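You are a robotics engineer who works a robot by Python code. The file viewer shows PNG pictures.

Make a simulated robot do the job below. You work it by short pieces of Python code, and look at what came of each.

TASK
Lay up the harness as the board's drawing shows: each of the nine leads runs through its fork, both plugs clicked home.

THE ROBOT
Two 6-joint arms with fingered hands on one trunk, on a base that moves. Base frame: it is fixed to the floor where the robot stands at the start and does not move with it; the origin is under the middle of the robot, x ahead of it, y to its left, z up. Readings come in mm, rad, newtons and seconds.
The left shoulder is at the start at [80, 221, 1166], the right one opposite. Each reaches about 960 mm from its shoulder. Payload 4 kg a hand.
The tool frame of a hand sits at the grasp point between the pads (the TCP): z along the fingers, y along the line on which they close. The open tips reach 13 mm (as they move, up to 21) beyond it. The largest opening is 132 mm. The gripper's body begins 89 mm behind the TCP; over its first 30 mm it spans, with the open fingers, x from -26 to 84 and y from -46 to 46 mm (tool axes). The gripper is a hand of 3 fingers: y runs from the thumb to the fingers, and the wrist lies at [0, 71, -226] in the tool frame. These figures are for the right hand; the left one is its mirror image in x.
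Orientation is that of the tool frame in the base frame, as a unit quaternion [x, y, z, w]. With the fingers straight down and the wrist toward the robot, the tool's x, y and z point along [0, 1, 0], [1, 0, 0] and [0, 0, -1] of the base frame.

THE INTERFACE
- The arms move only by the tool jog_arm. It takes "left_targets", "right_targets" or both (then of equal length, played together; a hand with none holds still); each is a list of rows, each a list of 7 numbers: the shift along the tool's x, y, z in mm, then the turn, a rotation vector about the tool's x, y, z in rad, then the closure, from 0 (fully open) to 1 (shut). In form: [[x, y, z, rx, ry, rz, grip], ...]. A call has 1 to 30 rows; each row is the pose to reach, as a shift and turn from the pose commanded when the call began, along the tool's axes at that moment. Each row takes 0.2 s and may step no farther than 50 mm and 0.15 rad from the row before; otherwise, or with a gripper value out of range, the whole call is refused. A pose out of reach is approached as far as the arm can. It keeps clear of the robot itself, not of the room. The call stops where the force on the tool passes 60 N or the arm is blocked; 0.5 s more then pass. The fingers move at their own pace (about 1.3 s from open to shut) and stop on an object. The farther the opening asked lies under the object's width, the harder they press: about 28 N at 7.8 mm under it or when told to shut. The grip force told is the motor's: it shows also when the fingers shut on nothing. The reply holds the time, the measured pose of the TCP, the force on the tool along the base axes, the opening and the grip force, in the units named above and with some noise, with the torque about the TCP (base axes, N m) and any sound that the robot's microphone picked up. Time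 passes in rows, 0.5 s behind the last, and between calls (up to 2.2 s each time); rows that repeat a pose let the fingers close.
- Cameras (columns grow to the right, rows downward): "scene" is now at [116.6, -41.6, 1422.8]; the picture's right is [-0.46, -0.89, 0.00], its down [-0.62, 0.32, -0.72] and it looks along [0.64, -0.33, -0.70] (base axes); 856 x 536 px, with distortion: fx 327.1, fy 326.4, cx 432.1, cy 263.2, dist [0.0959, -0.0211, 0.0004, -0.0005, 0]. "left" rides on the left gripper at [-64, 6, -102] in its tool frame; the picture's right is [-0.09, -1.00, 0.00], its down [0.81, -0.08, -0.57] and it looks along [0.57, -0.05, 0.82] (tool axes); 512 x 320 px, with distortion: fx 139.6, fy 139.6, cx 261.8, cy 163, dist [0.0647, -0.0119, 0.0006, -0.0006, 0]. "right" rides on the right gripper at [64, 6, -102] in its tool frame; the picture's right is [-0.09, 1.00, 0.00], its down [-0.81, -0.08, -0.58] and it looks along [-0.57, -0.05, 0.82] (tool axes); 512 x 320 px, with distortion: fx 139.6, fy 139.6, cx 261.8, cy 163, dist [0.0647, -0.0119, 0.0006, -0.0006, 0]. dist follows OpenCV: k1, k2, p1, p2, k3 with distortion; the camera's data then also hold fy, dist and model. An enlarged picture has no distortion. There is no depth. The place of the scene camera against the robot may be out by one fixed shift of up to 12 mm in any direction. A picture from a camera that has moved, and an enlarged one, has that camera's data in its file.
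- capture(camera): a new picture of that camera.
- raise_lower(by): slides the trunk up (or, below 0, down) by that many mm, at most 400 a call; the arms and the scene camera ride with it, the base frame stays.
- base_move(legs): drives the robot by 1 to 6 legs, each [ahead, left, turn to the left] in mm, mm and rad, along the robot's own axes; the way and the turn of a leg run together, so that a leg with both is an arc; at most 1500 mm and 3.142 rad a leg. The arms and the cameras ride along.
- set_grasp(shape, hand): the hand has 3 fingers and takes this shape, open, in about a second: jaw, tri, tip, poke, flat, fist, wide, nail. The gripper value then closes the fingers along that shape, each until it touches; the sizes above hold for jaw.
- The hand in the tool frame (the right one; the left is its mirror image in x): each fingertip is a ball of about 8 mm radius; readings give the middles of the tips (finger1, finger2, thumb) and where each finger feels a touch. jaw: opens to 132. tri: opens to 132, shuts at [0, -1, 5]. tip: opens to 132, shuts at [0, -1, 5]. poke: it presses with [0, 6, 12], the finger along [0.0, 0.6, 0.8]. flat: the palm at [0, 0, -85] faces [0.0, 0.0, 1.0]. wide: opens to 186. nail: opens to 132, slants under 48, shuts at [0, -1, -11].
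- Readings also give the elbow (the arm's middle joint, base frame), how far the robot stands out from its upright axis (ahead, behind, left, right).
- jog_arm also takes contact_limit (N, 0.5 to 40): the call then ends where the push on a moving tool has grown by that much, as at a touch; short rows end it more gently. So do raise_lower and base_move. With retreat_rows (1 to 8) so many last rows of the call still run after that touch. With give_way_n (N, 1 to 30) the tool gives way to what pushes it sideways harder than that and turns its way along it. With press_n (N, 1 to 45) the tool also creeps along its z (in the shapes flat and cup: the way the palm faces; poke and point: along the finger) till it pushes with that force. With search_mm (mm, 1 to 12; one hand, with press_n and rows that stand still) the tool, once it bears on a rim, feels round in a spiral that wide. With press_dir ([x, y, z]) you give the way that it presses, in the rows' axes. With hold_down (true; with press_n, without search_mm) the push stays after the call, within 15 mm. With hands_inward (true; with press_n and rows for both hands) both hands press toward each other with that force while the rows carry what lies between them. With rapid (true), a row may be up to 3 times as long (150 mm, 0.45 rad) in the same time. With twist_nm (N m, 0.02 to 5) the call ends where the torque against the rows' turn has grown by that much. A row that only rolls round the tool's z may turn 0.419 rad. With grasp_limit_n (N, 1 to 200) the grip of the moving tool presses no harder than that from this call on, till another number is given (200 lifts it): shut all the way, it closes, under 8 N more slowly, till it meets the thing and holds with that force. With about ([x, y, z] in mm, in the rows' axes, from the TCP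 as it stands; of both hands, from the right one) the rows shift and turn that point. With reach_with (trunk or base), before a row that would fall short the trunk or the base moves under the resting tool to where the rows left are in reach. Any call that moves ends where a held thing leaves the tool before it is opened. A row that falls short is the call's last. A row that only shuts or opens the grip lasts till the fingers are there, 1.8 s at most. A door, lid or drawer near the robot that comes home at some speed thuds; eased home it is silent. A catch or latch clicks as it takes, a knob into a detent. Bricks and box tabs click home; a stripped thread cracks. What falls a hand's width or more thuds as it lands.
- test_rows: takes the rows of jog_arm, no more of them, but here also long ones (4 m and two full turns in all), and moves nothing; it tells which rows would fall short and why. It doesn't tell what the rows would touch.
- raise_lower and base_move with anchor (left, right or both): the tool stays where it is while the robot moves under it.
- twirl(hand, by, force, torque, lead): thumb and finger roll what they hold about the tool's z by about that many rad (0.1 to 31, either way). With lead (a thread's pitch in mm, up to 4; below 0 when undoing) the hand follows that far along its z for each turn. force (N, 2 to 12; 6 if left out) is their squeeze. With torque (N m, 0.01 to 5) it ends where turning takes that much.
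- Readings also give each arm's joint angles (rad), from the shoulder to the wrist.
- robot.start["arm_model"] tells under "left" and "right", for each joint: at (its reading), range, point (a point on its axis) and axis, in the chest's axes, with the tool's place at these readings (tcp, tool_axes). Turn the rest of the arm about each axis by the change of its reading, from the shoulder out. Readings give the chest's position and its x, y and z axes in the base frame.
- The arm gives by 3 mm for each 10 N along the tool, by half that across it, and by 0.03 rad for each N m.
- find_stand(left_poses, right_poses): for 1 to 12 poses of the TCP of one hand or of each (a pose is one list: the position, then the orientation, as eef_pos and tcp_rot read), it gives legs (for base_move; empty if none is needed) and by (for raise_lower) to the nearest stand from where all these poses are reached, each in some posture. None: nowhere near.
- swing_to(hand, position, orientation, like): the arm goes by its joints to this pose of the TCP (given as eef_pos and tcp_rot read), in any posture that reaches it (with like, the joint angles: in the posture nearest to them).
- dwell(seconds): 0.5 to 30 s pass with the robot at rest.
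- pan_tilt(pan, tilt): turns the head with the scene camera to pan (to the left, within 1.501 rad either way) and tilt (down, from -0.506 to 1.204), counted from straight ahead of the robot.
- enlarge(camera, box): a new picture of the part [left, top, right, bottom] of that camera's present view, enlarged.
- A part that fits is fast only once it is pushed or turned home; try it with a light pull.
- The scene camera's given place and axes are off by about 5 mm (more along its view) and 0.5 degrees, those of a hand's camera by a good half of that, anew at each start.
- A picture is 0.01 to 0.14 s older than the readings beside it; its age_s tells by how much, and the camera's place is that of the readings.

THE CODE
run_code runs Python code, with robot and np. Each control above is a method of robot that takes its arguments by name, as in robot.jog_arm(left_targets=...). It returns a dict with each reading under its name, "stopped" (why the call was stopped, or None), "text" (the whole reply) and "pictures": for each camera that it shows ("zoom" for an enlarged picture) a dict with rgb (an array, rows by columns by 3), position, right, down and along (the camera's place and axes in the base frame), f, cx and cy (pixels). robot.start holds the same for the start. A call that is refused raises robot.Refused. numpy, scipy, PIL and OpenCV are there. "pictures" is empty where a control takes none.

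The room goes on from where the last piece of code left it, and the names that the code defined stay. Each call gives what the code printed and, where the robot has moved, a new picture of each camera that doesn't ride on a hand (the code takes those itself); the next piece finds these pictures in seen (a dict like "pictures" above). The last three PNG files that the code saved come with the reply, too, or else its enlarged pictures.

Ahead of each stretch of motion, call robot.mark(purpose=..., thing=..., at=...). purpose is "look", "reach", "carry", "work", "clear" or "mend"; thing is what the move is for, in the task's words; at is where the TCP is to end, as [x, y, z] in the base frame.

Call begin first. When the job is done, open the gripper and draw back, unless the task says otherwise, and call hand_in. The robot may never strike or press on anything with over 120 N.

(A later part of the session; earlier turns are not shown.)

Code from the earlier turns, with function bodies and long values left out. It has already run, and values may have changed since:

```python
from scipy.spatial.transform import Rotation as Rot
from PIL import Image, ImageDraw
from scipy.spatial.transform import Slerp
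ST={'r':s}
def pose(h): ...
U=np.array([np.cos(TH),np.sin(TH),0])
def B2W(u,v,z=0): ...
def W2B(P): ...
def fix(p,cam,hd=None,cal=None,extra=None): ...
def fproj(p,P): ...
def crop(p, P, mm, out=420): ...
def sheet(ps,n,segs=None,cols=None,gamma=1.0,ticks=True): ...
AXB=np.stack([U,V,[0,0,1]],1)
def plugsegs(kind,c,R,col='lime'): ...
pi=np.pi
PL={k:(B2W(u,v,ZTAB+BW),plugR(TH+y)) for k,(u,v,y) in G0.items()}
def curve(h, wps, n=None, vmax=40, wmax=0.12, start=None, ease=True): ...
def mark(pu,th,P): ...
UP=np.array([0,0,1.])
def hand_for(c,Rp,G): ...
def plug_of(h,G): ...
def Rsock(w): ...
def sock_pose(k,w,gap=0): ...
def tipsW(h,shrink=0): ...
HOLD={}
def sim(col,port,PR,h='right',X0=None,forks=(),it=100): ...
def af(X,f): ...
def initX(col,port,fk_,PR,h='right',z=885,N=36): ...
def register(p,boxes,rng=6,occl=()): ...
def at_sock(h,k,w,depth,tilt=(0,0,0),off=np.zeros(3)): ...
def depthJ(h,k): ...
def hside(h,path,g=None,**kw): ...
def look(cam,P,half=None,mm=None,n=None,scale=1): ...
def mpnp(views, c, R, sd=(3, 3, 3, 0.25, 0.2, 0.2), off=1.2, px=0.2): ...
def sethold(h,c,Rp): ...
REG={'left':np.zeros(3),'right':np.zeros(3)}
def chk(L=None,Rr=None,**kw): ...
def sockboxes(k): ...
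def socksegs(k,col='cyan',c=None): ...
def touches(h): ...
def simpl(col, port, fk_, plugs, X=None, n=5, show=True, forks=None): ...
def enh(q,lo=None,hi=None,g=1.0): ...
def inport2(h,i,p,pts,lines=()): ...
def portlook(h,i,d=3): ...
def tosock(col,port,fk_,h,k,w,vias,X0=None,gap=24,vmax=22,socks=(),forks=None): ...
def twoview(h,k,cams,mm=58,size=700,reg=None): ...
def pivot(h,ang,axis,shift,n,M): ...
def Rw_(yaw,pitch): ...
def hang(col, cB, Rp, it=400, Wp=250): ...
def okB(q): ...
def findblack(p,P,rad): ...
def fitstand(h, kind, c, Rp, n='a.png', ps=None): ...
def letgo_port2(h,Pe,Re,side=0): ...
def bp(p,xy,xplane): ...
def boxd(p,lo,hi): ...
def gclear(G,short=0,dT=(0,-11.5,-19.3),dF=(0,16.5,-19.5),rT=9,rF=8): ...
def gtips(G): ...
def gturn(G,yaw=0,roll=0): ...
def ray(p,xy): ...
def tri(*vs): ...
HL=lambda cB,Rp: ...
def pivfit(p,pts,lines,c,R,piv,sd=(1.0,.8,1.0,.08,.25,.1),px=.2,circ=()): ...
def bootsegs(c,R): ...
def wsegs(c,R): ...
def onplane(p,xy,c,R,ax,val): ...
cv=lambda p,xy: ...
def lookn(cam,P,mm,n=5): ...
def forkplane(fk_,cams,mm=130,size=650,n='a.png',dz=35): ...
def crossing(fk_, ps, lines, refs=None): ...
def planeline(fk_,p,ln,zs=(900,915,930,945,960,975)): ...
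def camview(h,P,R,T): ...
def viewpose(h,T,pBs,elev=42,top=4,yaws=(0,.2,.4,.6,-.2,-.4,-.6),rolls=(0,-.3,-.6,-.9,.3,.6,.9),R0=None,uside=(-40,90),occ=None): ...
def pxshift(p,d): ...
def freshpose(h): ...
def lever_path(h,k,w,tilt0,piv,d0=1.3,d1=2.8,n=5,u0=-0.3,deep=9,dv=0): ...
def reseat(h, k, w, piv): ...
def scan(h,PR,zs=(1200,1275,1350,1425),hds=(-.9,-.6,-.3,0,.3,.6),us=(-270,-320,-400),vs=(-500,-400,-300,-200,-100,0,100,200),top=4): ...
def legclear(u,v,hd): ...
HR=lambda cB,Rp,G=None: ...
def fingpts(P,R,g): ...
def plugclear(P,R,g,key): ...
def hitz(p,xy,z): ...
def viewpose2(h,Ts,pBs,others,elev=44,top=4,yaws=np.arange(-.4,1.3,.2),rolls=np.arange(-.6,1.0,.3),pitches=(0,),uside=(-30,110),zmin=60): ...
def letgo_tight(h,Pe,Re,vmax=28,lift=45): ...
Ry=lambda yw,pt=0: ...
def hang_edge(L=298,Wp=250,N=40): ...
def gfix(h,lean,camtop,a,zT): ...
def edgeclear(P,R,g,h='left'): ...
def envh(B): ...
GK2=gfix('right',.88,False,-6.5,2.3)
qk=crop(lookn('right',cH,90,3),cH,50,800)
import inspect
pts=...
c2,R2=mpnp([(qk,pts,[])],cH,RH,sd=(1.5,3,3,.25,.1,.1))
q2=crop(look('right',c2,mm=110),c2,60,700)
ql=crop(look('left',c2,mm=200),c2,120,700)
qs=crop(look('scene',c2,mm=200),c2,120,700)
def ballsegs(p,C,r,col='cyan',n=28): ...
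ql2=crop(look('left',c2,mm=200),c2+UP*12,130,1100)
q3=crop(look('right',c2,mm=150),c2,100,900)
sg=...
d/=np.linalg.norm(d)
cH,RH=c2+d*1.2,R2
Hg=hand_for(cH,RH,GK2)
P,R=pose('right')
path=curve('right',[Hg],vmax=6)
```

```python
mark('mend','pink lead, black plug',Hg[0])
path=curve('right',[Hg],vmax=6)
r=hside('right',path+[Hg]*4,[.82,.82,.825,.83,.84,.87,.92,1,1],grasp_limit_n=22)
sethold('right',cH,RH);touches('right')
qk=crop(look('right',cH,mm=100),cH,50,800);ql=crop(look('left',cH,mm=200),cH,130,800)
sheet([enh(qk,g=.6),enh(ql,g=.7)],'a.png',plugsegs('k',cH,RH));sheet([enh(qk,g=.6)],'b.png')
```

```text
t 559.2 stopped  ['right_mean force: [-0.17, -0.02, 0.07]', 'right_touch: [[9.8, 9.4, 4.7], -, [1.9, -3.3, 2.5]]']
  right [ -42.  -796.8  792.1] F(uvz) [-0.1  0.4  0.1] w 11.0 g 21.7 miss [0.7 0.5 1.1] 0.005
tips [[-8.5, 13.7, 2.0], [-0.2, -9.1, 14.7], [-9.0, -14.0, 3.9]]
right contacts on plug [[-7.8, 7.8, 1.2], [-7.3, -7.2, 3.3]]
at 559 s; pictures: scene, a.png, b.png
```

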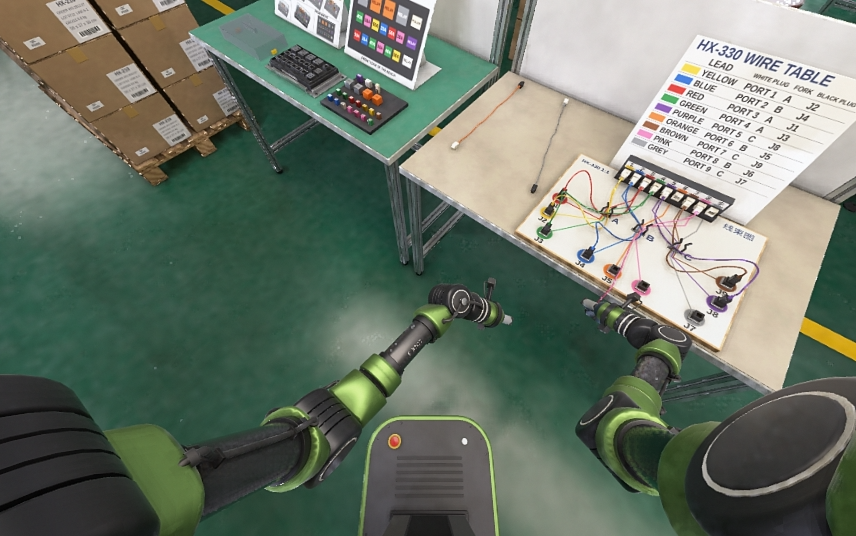

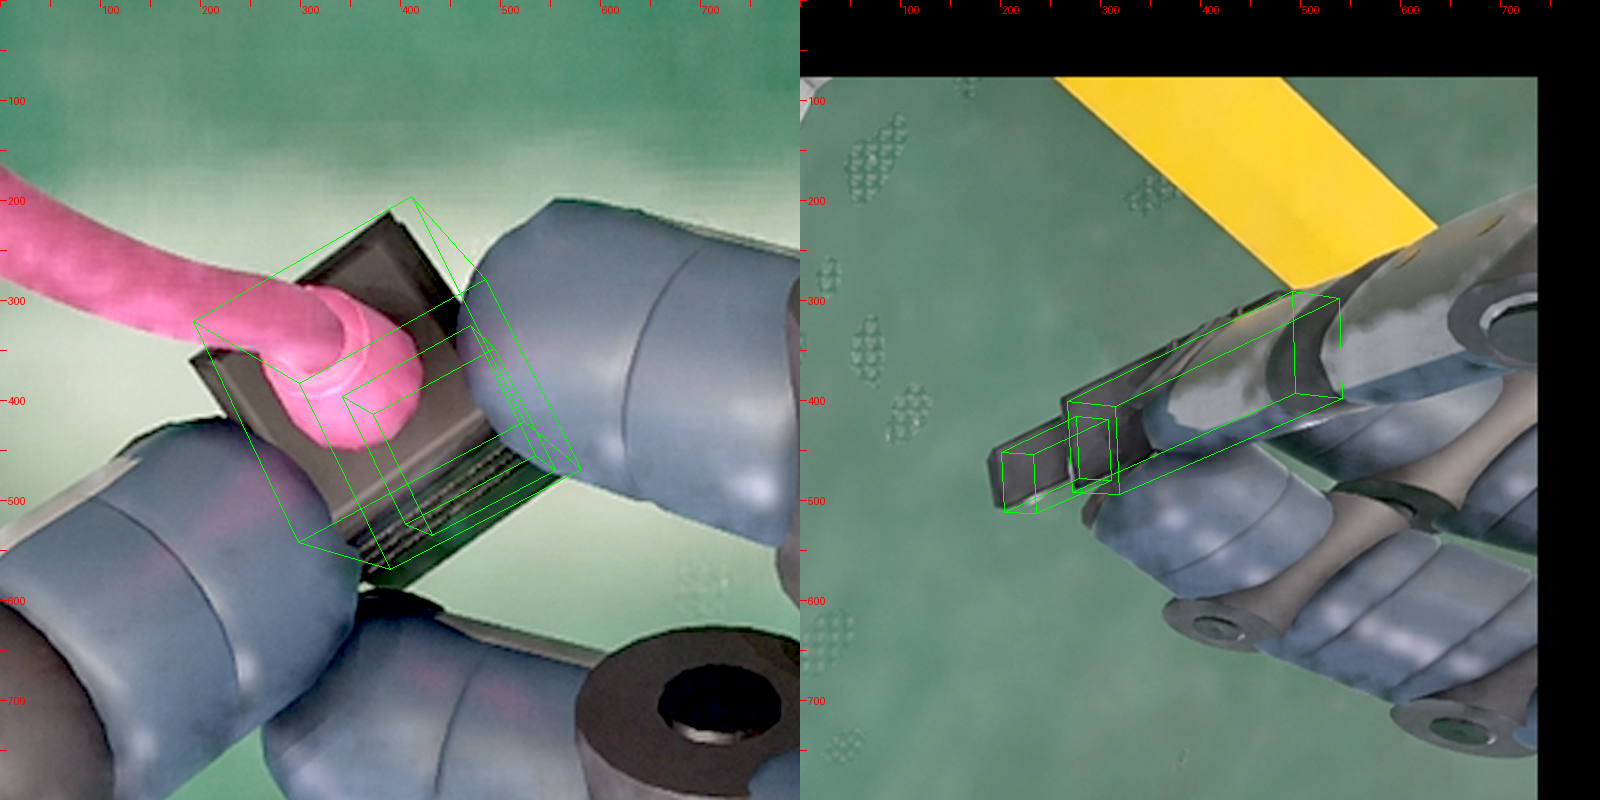

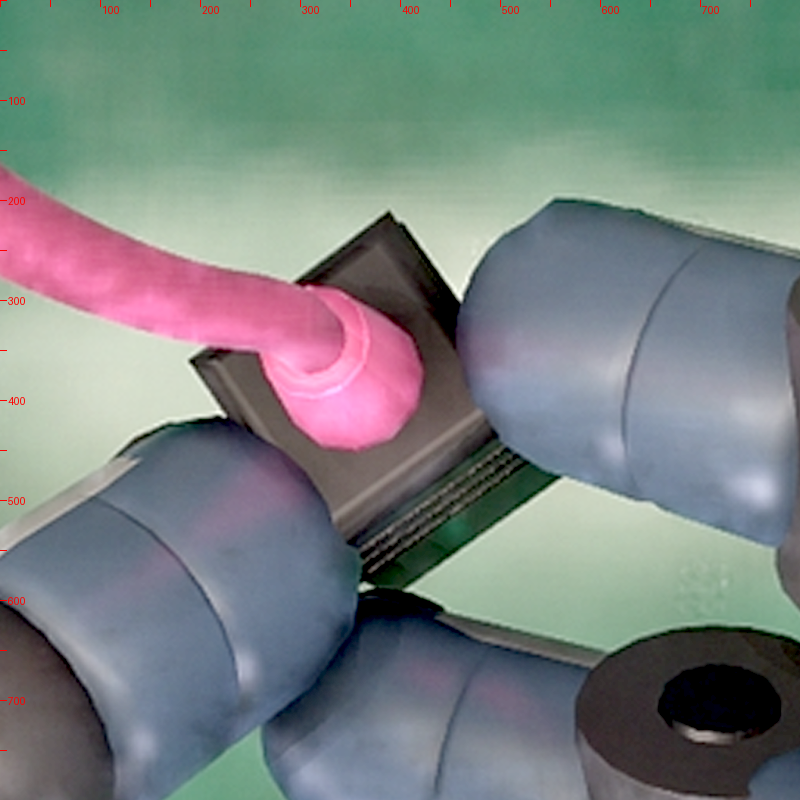

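```python
pts=[((-10,-7.1,-7.1),(189,360)),((-10,7.1,-7.1),(389,211))]
lines=[((-10,-7,7.2),(-10,7,7.2),[(338,538),(492,433)]),((11,-7,7.25),(11,7,7.25),[(405,587),(562,476)]),((-10,-7.2,-7),(-10,-7.2,7),[(225,415)]),((-10,7.2,-7),(-10,7.2,7),[(452,303)])]
c3,R3=pivfit(qk,pts,lines,cH,RH,(-7.5,0,2.2),sd=(.8,.8,1.,.15,.15,.1))
sethold('right',c3,R3);touches('right')
sheet([enh(qk,g=.6),enh(ql,g=.7)],'a.png',plugsegs('k',c3,R3))
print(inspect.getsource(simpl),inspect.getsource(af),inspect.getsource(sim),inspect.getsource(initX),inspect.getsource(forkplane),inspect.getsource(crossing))
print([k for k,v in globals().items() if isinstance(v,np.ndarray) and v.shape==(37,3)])
```

```text
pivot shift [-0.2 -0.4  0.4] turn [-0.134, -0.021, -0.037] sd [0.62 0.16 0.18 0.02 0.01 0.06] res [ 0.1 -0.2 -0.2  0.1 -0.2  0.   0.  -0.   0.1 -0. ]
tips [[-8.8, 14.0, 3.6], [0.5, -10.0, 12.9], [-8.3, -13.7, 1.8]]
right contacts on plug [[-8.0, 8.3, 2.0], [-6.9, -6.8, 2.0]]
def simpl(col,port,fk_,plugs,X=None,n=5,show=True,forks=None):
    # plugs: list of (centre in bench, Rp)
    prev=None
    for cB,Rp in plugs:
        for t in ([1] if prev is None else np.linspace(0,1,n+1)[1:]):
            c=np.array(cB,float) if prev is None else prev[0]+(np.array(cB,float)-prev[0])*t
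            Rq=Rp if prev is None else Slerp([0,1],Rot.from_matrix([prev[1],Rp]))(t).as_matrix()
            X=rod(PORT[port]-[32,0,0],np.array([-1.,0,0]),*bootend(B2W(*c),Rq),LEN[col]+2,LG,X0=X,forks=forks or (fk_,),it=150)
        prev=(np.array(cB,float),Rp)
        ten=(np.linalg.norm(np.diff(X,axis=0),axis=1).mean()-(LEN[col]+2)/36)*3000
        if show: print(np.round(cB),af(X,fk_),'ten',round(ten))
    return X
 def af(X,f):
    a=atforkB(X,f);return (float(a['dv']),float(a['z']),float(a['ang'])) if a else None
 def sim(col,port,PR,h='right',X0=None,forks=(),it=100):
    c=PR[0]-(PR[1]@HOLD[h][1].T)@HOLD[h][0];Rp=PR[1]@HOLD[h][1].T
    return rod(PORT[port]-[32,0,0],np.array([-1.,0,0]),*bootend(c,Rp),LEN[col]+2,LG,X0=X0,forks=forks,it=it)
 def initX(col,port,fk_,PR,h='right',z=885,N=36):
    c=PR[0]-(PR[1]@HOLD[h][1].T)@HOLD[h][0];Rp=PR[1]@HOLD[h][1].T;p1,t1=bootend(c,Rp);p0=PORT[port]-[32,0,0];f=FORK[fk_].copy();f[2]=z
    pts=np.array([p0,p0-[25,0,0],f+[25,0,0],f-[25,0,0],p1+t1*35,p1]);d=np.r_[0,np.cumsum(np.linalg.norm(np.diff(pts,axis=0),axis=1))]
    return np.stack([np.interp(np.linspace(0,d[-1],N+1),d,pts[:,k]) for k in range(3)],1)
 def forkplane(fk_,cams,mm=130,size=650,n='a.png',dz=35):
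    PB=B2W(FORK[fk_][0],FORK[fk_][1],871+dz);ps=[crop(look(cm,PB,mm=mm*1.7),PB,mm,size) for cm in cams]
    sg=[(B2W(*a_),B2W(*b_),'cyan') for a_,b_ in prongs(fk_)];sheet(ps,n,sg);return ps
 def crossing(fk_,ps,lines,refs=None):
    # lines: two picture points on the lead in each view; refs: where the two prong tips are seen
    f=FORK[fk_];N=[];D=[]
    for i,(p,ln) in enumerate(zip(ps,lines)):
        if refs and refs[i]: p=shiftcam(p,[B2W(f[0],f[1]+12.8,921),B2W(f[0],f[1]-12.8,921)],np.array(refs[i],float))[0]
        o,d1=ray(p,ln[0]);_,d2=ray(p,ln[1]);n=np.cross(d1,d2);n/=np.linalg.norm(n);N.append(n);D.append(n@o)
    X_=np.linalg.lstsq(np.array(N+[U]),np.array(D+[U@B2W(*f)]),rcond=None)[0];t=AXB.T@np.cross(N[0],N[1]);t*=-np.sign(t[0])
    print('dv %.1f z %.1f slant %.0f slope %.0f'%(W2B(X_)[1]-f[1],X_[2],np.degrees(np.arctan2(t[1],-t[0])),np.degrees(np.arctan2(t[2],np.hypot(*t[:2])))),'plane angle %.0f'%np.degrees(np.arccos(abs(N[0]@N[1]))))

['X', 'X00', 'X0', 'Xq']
at 559 s; pictures: a.png
```

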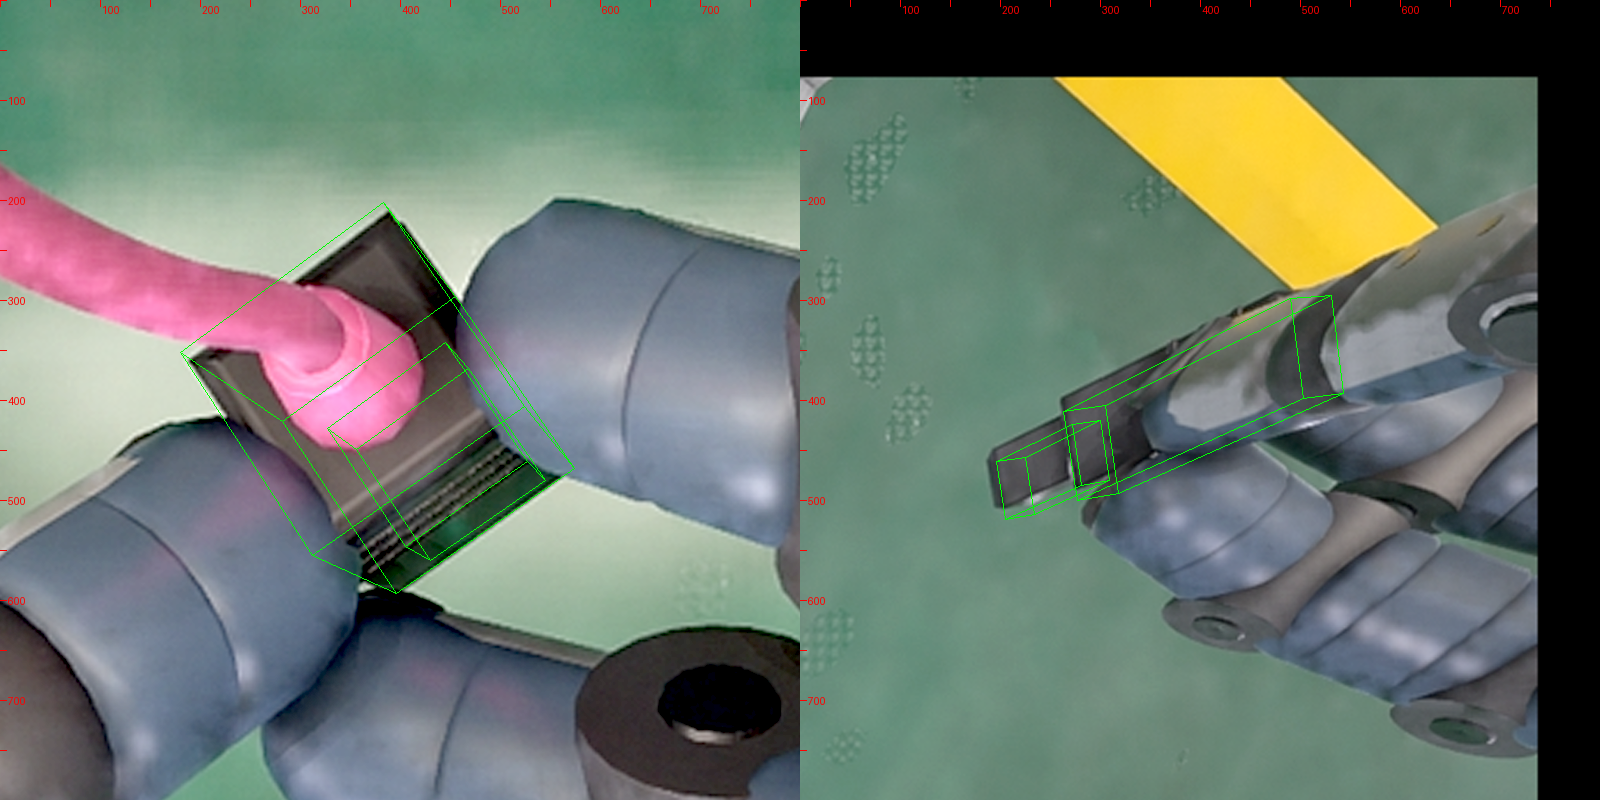

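```python
h='right';c0,R0=plug_of(h,HOLD[h]);c1,R1=sock_pose('J6',-U,22);sl=Slerp([0,1],Rot.from_matrix([R0,R1]))
print(W2B(c0),W2B(c1),Rot.from_matrix(R1.T@R0).as_rotvec())
pts=[(np.array(v[:3],float),sl(v[3]).as_matrix()) for v in [(-42,-806,848,.15),(-30,-824,902,.4),(8,-844,924,.7)]]+[(W2B(c1),R1)]
H1=hand_for(B2W(*pts[1][0]),pts[1][1],HOLD[h])
X=initX('pink',8,'B',H1,h,z=878);X=sim('pink',8,H1,h,X,('B',),it=400);print(af(X,'B'),X[::3].round().astype(int).tolist())
for a,b in zip(pts[1:],pts[2:]):
    X=simpl('pink',8,'B',[a,b],X,n=12);print(X[::3].round().astype(int).tolist())
path=curve(h,[hand_for(B2W(*c),R_,HOLD[h]) for c,R_ in pts],vmax=22)
print(len(path),[edgeclear(*x,.92,'right')[0] for x in path]);chk(None,path)
cB=B2W(227,-778,890)
sheet([crop(look('scene',B2W(200,-800,890),mm=560),B2W(200,-800,890),480,1000)],'a.png',[(B2W(*a),B2W(*b),'cyan') for a,b in zip(X,X[1:])])
```

```text
[ -35.81 -796.51  783.24] [  52.2 -858.4  922.5] [-0.64 -0.23 -0.19]
(-9.0, 872.9, 33.0) [[354, -874, 903], [318, -863, 896], [288, -842, 885], [260, -815, 876], [231, -790, 873], [197, -772, 875], [161, -763, 886], [126, -763, 903], [94, -771, 924], [63, -784, 944], [30, -801, 956], [-4, -818, 951], [-27, -826, 923]]
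[ -30. -824.  902.] (-9.0, 872.9, 33.0) ten -133
[   8. -844.  924.] (-8.6, 873.2, 38.0) ten -150
[[354, -874, 903], [318, -864, 896], [287, -843, 884], [260, -817, 875], [231, -791, 873], [200, -769, 878], [166, -757, 893], [135, -755, 916], [107, -763, 942], [81, -780, 965], [54, -804, 979], [27, -830, 974], [10, -845, 945]]
[   8. -844.  924.] (-8.6, 873.2, 38.0) ten -150
[  52. -858.  922.] (-8.1, 872.9, 42.0) ten -162
[[354, -874, 903], [318, -865, 896], [287, -844, 885], [259, -818, 876], [232, -791, 873], [202, -766, 877], [170, -750, 891], [140, -744, 914], [113, -752, 941], [92, -772, 966], [74, -803, 980], [59, -838, 974], [52, -858, 944]]
10 [18.1, 15.6, 16.8, 23.9, 33.3, 42.6, 40.7, 38.7, 37.9, 36.3]
right 10 rows; joint margin 0.30@5 jump 0.13 clear tips 45@9 fingers 69 body 121 cam 71 arm 966 q_end [ 0.72  0.01  0.    1.54  0.77 -0.66  1.44]
arm-arm 224@9
right plug clearance min 12@9 end 12
at 559 s; pictures: a.png
```

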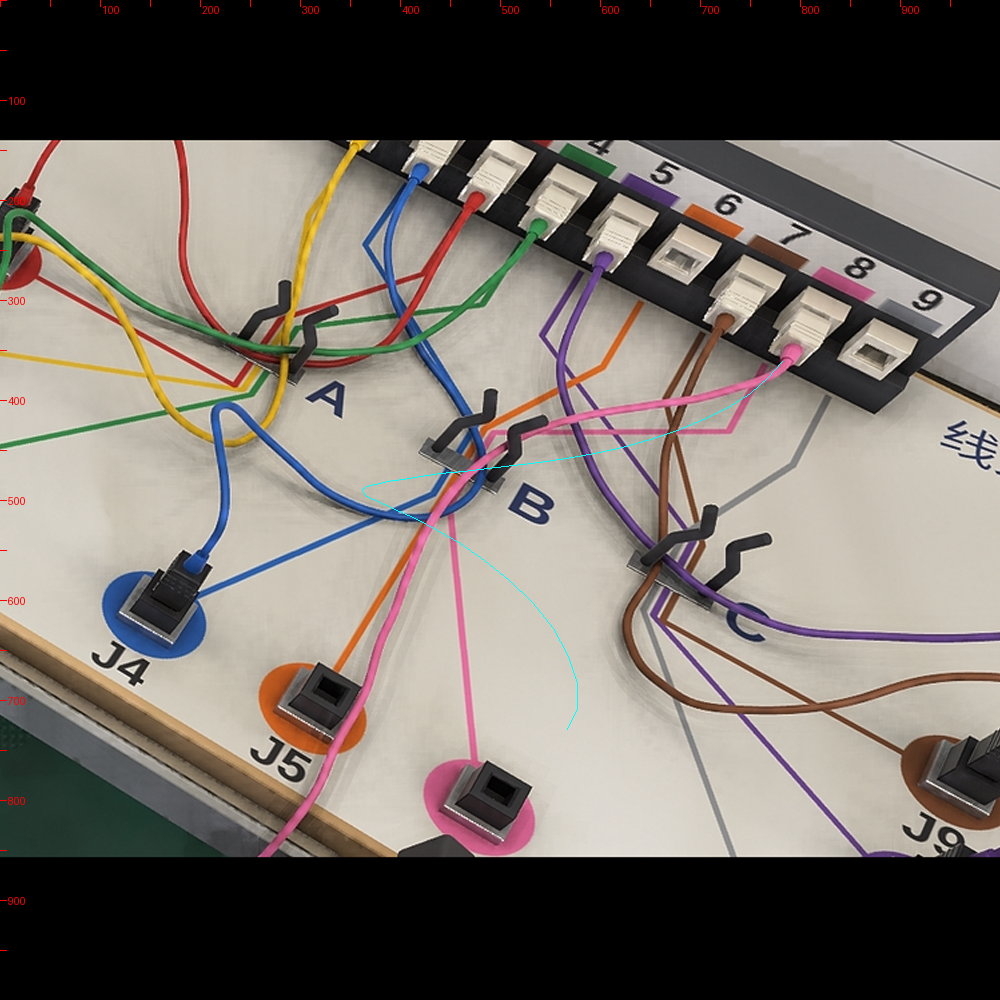

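```python
mark('carry','pink lead, black plug to J6',path[-1][0])
path=curve(h,[hand_for(B2W(*c),R_,HOLD[h]) for c,R_ in pts],vmax=17)
r=hside(h,path,1.0);touches(h)
c,Rp=plug_of(h,HOLD[h]);print(depthJ(h,'J6'))
vs=twoview(h,'J6',('right','scene'),mm=70,size=800)
sheet([crop(look('scene',B2W(170,-800,900),mm=460),B2W(170,-800,900),380,1000)],'c.png')
```

```text
t 562.5 stopped  ['right_touch: [[9.2, 9.3, 3.2], -, [2.7, -2.8, 3.5]]']
  right [  45.5 -853.1  929.1] F(uvz) [ 0.2 -1.  -0.8] w 9.1 g 22.0 miss [-0.3 -0.1 -0.3] 0.005
right contacts on plug [[-8.7, 7.6, 3.3], [-6.5, -5.8, 1.2]]
[  0.4   0.  -12.6]
register scene [4.1 0.2 1.8] score 0.35 113
at 563 s; pictures: scene, a.png, b.png, c.png
```

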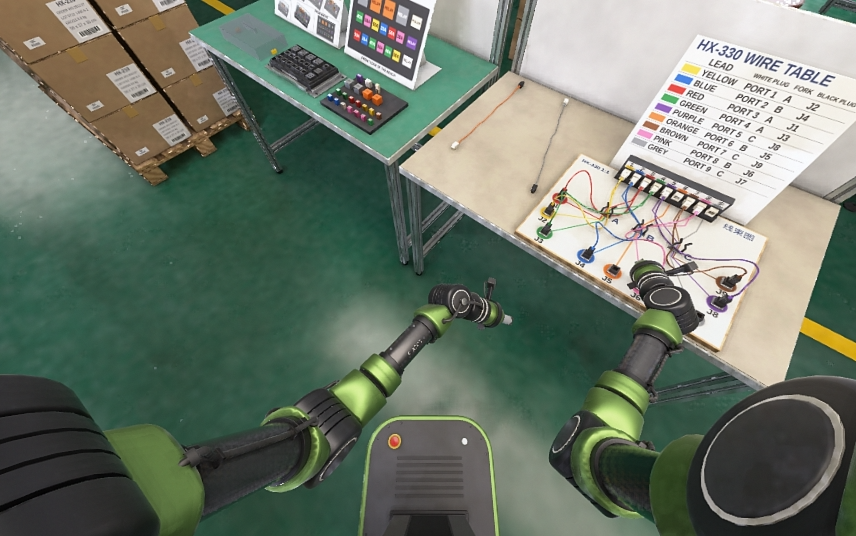

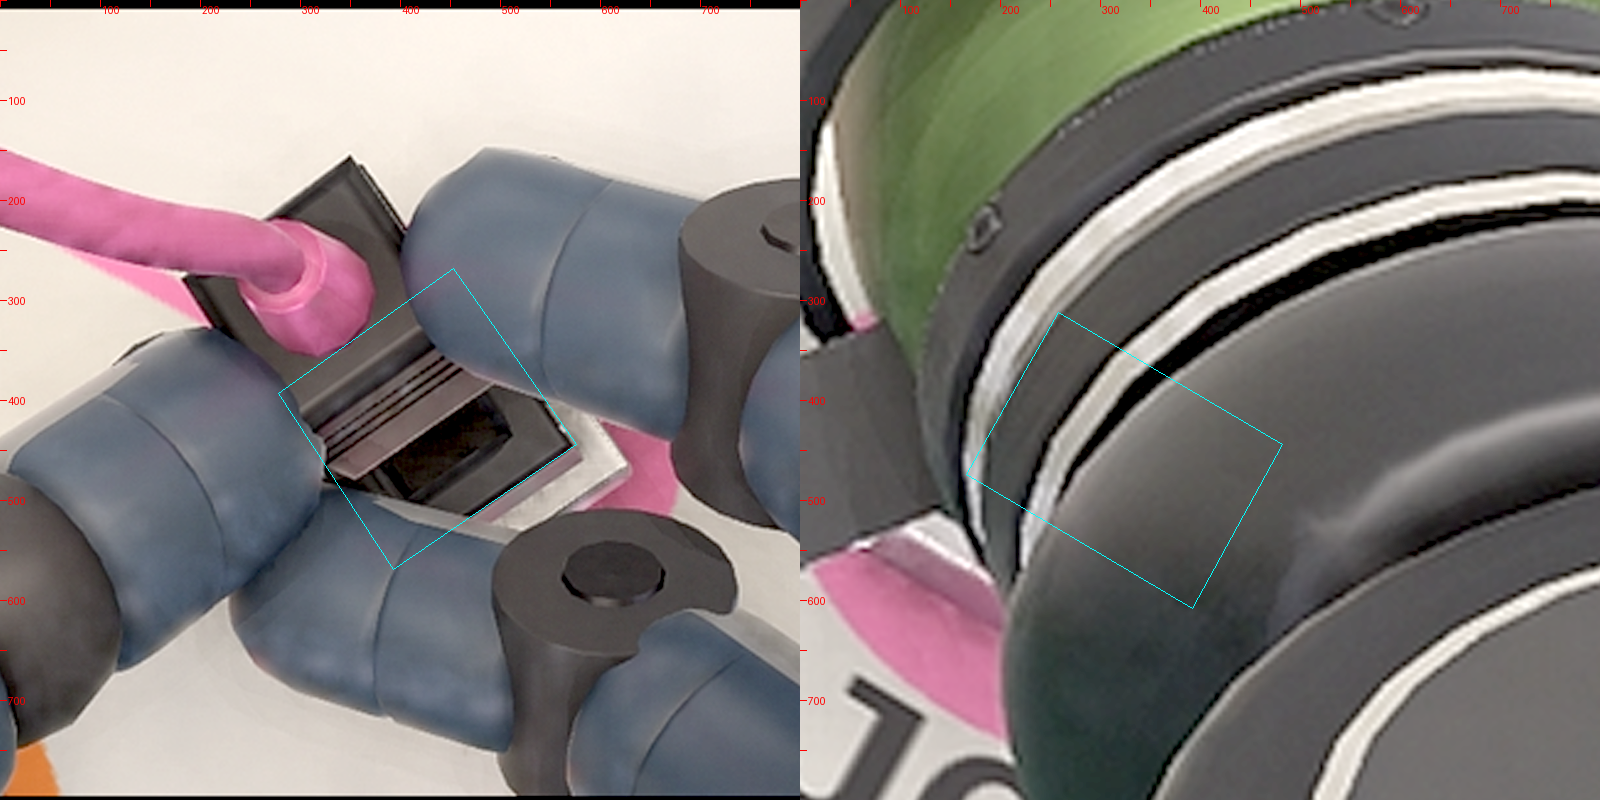

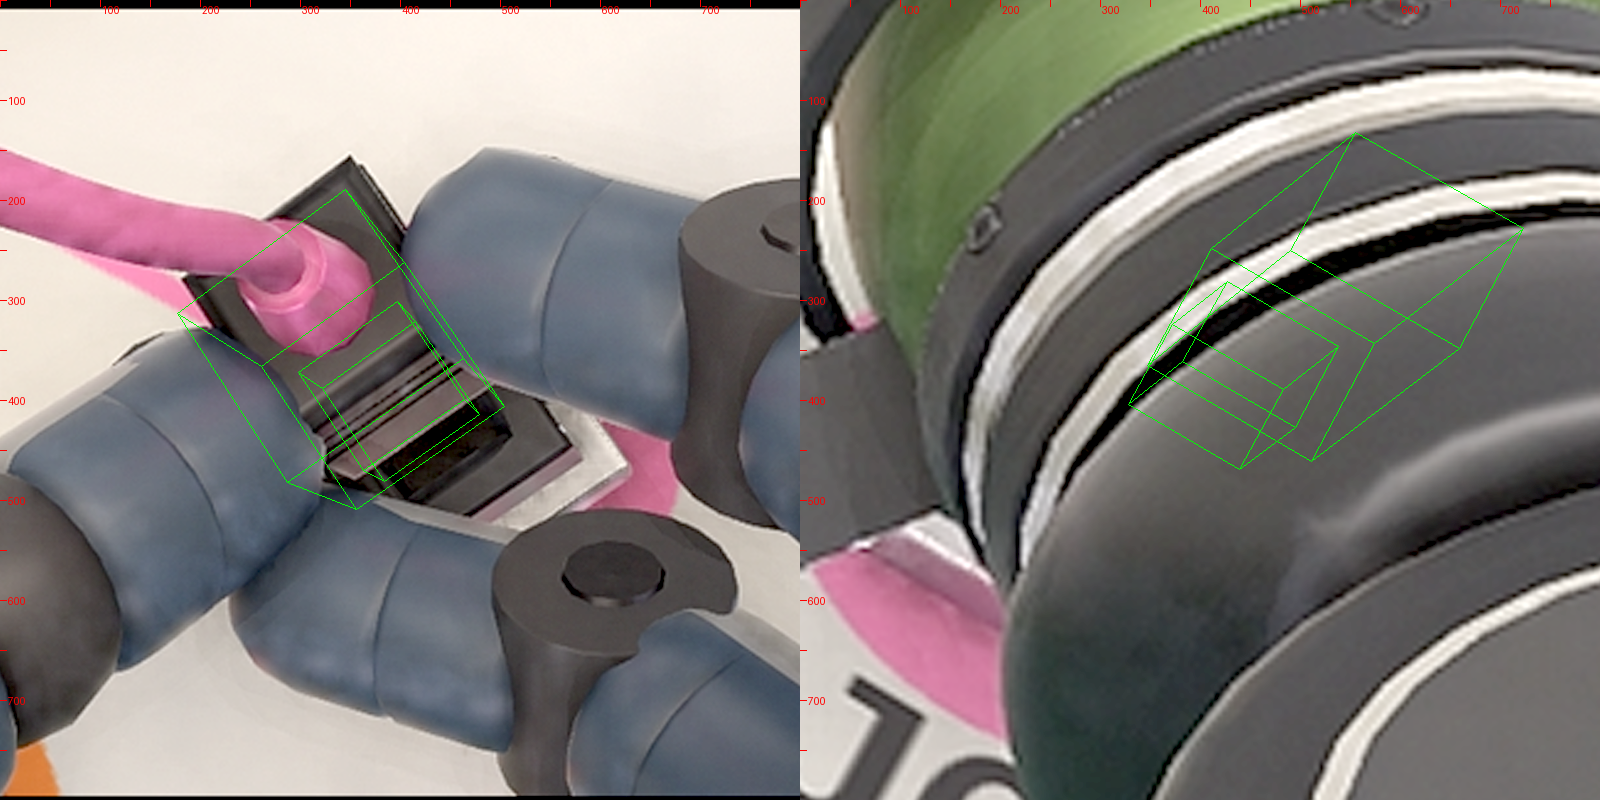

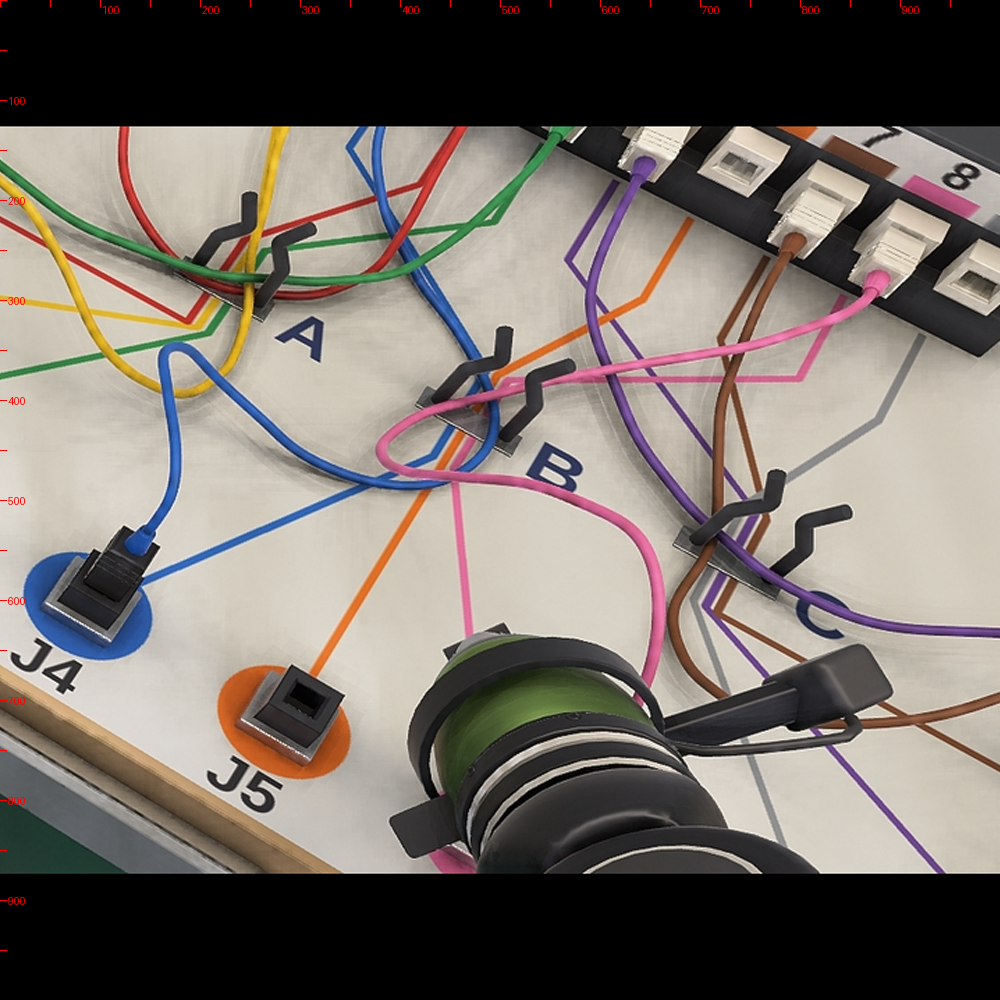

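```python
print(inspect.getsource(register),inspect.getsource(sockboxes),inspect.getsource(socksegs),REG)
c,Rp=plug_of(h,HOLD[h]);qk=crop(look('right',c+Rp[:,0]*8,mm=90),c+Rp[:,0]*8,48,1000)
sheet([enh(qk,g=.5)],'a.png');sheet([enh(qk,g=.5)],'b.png',plugsegs('k',c,Rp)+socksegs('J6'))
pl=robot.capture(camera='left')['pictures']['left'];print(fproj(fix(pl,'left'),c));Image.fromarray(pl['rgb']).resize((1024,640)).save('c.png')
print(ST['r']['right_fingertips'])
```

```text
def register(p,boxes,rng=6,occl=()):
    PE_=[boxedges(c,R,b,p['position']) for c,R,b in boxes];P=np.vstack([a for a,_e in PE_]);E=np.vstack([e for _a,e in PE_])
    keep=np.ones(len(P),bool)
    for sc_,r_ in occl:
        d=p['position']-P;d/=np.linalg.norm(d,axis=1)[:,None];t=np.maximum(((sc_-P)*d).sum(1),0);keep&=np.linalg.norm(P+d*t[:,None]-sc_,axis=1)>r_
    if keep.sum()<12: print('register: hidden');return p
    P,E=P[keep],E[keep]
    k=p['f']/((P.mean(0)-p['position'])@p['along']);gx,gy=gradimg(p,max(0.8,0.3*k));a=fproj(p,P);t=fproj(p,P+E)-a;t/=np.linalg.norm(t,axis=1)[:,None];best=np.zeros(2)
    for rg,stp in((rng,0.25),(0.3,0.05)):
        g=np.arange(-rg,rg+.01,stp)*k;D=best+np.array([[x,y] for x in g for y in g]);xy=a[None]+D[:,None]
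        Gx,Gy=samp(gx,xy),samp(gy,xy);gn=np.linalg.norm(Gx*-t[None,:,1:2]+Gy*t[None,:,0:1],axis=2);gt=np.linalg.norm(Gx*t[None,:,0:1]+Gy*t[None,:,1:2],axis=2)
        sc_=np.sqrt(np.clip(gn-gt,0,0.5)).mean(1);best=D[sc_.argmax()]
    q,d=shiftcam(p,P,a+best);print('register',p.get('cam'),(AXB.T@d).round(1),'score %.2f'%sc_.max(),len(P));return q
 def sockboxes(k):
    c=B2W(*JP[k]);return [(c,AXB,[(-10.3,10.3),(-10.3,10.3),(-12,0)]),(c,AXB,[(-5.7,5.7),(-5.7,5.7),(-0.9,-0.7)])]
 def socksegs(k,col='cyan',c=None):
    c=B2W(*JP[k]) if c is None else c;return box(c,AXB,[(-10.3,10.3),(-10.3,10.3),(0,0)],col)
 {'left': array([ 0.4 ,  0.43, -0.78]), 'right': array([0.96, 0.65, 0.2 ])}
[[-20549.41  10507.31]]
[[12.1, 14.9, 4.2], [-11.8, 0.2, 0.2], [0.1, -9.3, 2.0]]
at 563 s; pictures: a.png, b.png, c.png
```

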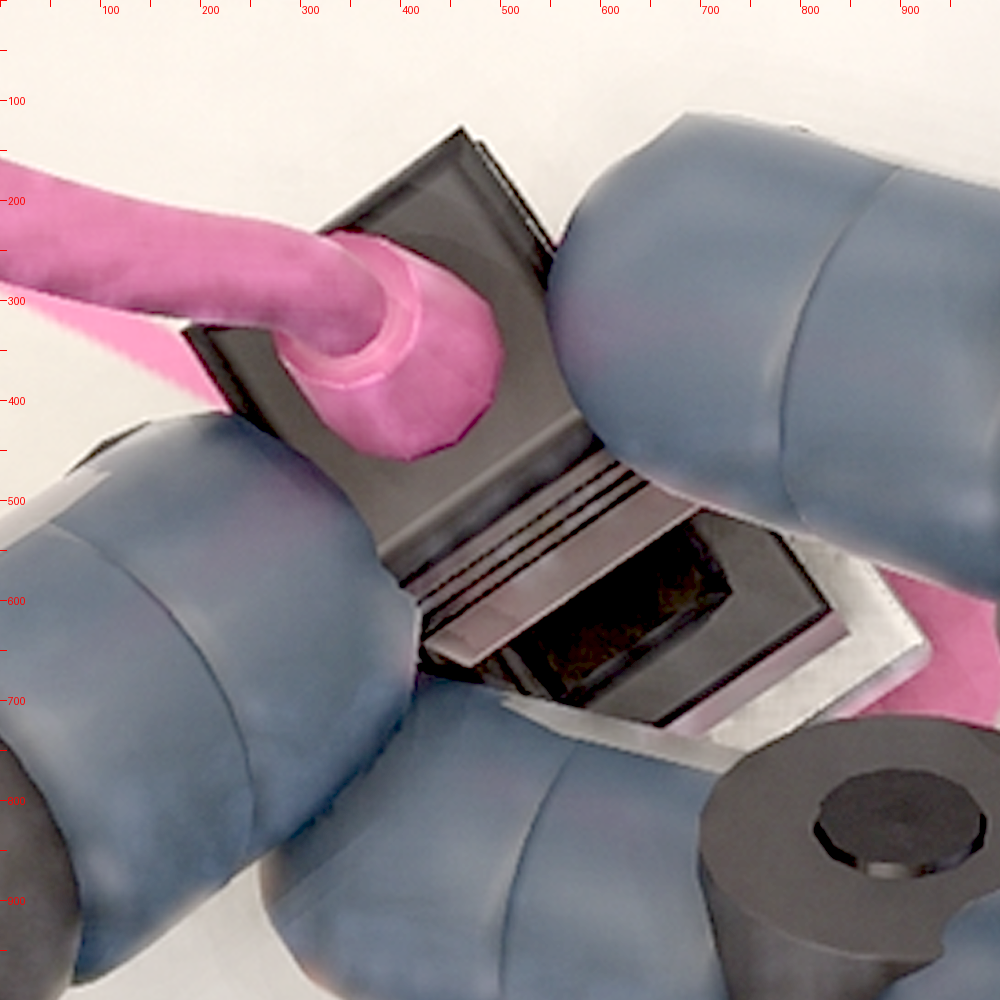

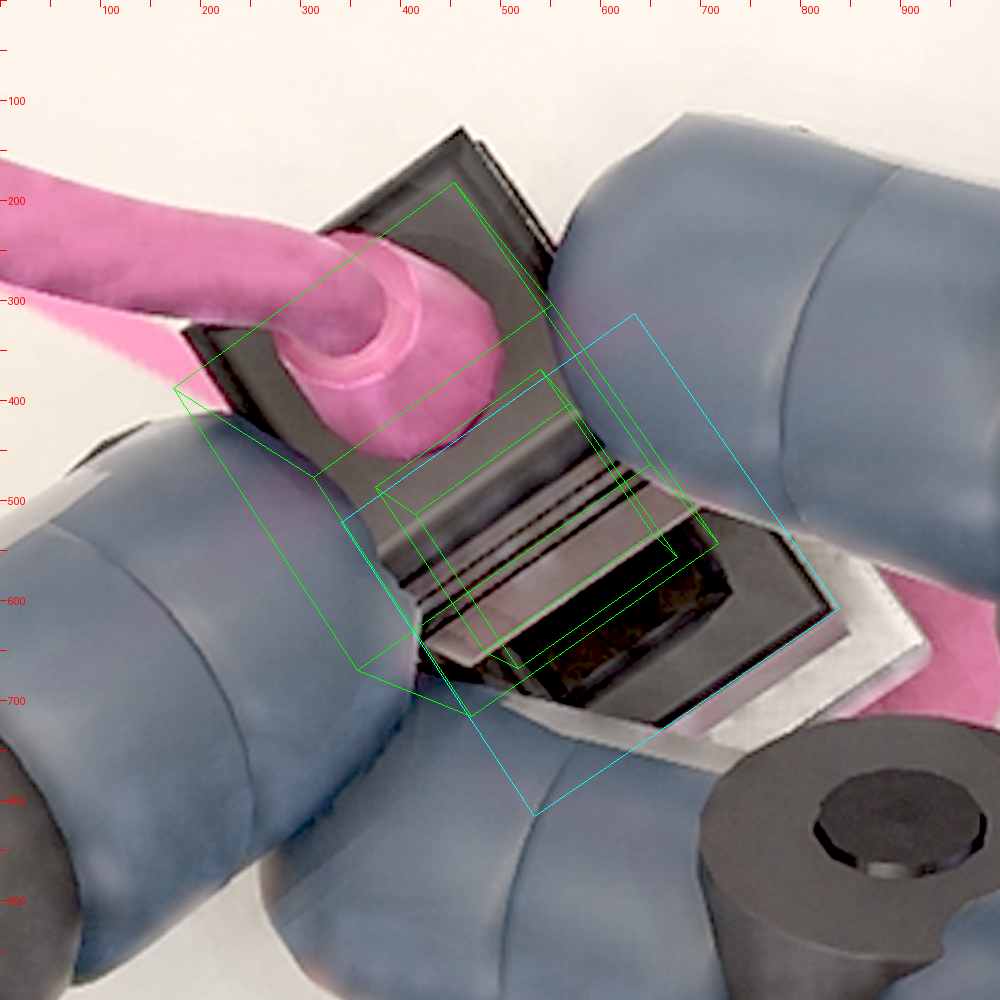

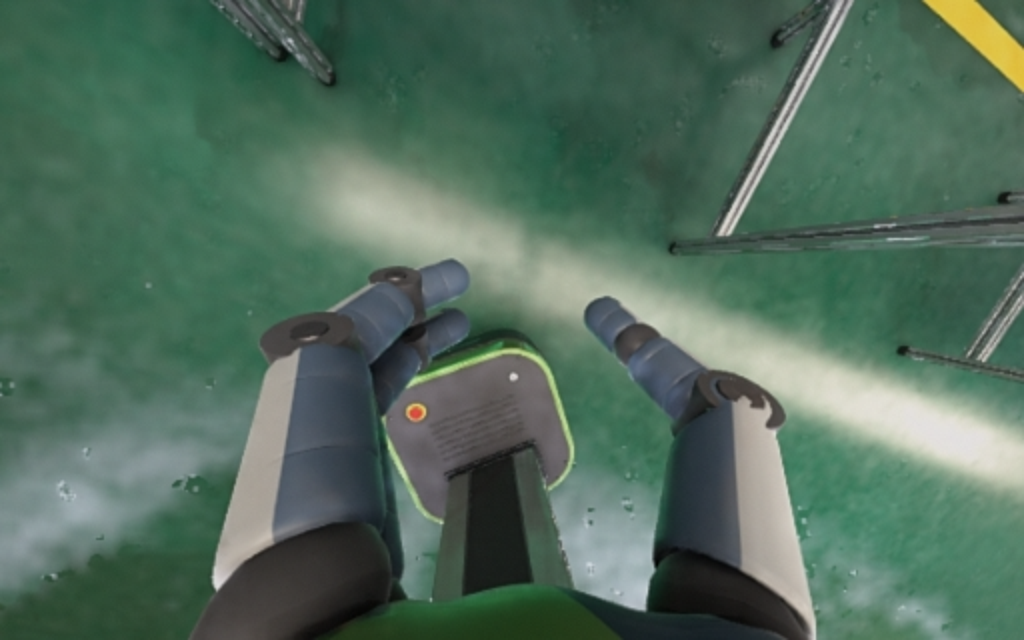

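```python
pts=[((-10,-7.1,-7.1),(180,331)),((-10,7.1,-7.1),(461,127)),((11,-7.2,7.25),(472,666))]
lines=[((-10,-7,7.2),(-10,7,7.2),[(388,568),(585,429)]),((11,-7,7.25),(11,7,7.25),[(700,507)]),((-10,-7.2,-7),(-10,-7.2,7),[(233,412)]),((-10,7.2,-7),(-10,7.2,7),[(548,255)]),((-10,-7.25,7.25),(11,-7.25,7.25),[(425,648)])]
c3,R3=pivfit(qk,pts,lines,c,Rp,(-7.5,0,3),sd=(1.2,1.,2.,.15,.15,.1))
sheet([enh(qk,g=.5)],'b.png',plugsegs('k',c3,R3)+socksegs('J6'))
H0=HOLD[h];sethold(h,c3,R3);touches(h);print(depthJ(h,'J6'),Rot.from_matrix(Rsock(-U).T@R3).as_rotvec().round(3).tolist())
```

```text
pivot shift [-0.3  1.4 -2.6] turn [0.003, -0.042, -0.01] sd [0.76 0.14 0.25 0.02 0.01 0.02] res [ 0.1 -0.3 -0.4  0.  -0.1  0.1 -0.1 -0.2 -0.1  0.1 -0.1  0.2]
tips [[-8.5, 12.6, 6.2], [1.8, -12.1, 15.7], [-6.8, -14.3, 3.1]]
right contacts on plug [[-8.4, 6.2, 5.9], [-6.2, -7.2, 3.7]]
[ -1.1   1.1 -12.8] [-0.001, -0.045, -0.011]
at 563 s; pictures: b.png
```

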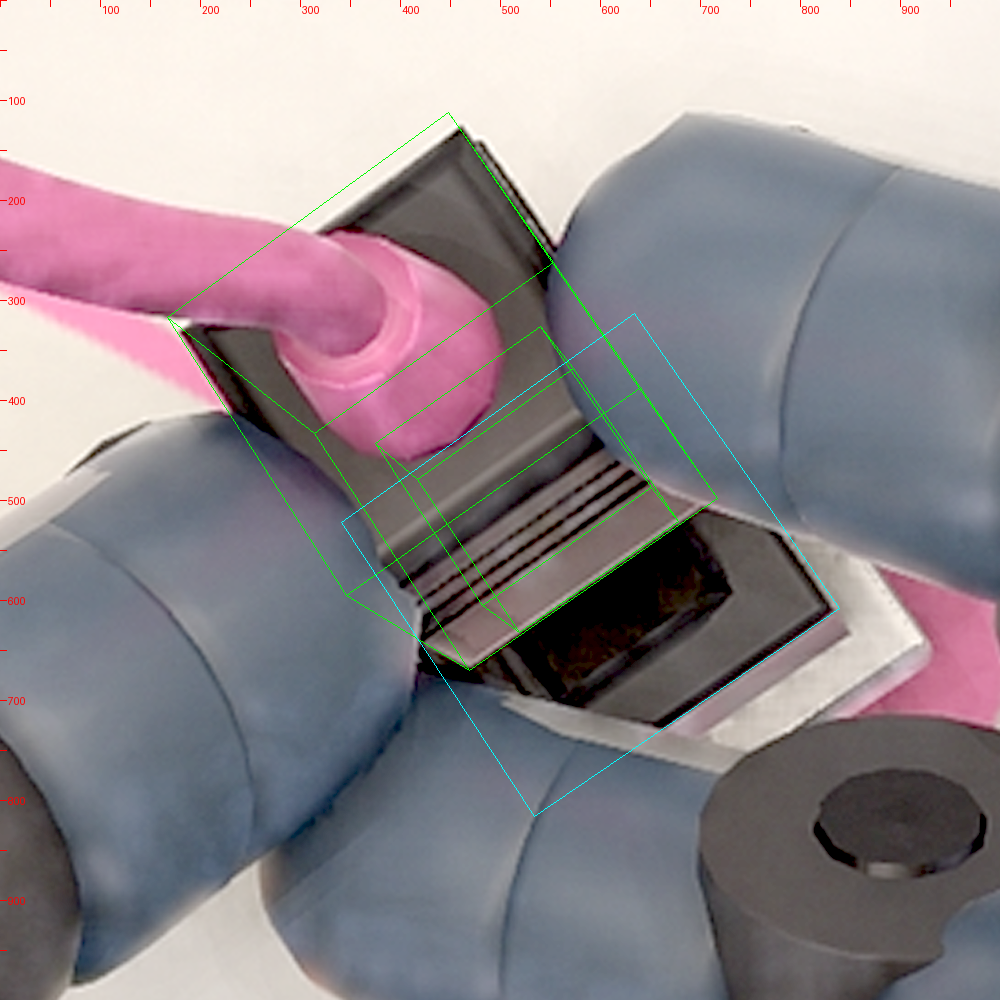

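```python
path=[at_sock(h,'J6',-U,d,off=-U*.3) for d in (-8.5,-4.5,-2,-.5,1,2.5,4,5.5,7)]
mark('work','pink lead, black plug into J6',path[-1][0])
r=hside(h,path,1.0,contact_limit=3);touches(h);print(depthJ(h,'J6'),ST['r']['right_fingertips'])
c,Rp=plug_of(h,HOLD[h]);qk=crop(look('right',c+Rp[:,0]*8,mm=90),c+Rp[:,0]*8,48,900)
sheet([enh(qk,g=.5)],'a.png');sheet([enh(qk,g=.5)],'b.png',plugsegs('k',c,Rp)+socksegs('J6'))
```

```text
t 564.7 stopped stopped in row 8 (right hand): the force on the tool changed by as much as  ['right_touch: [[8.9, 9.6, 4.4], -, [1.9, -3.7, 3.3]]']
  right [  41.7 -850.9  914.7] F(uvz) [-0.1  1.8 -0.3] w 8.0 g 22.3 miss [-1.3  0.7  5.8] 0.002
right contacts on plug [[-7.3, 6.6, 5.4], [-5.9, -8.4, 3.9]]
[ 1.6 -0.8  1.2] [[12.4, 13.5, 5.7], [-12.5, -1.1, -0.1], [-0.4, -8.8, 3.7]]
at 565 s; pictures: scene, a.png, b.png
```

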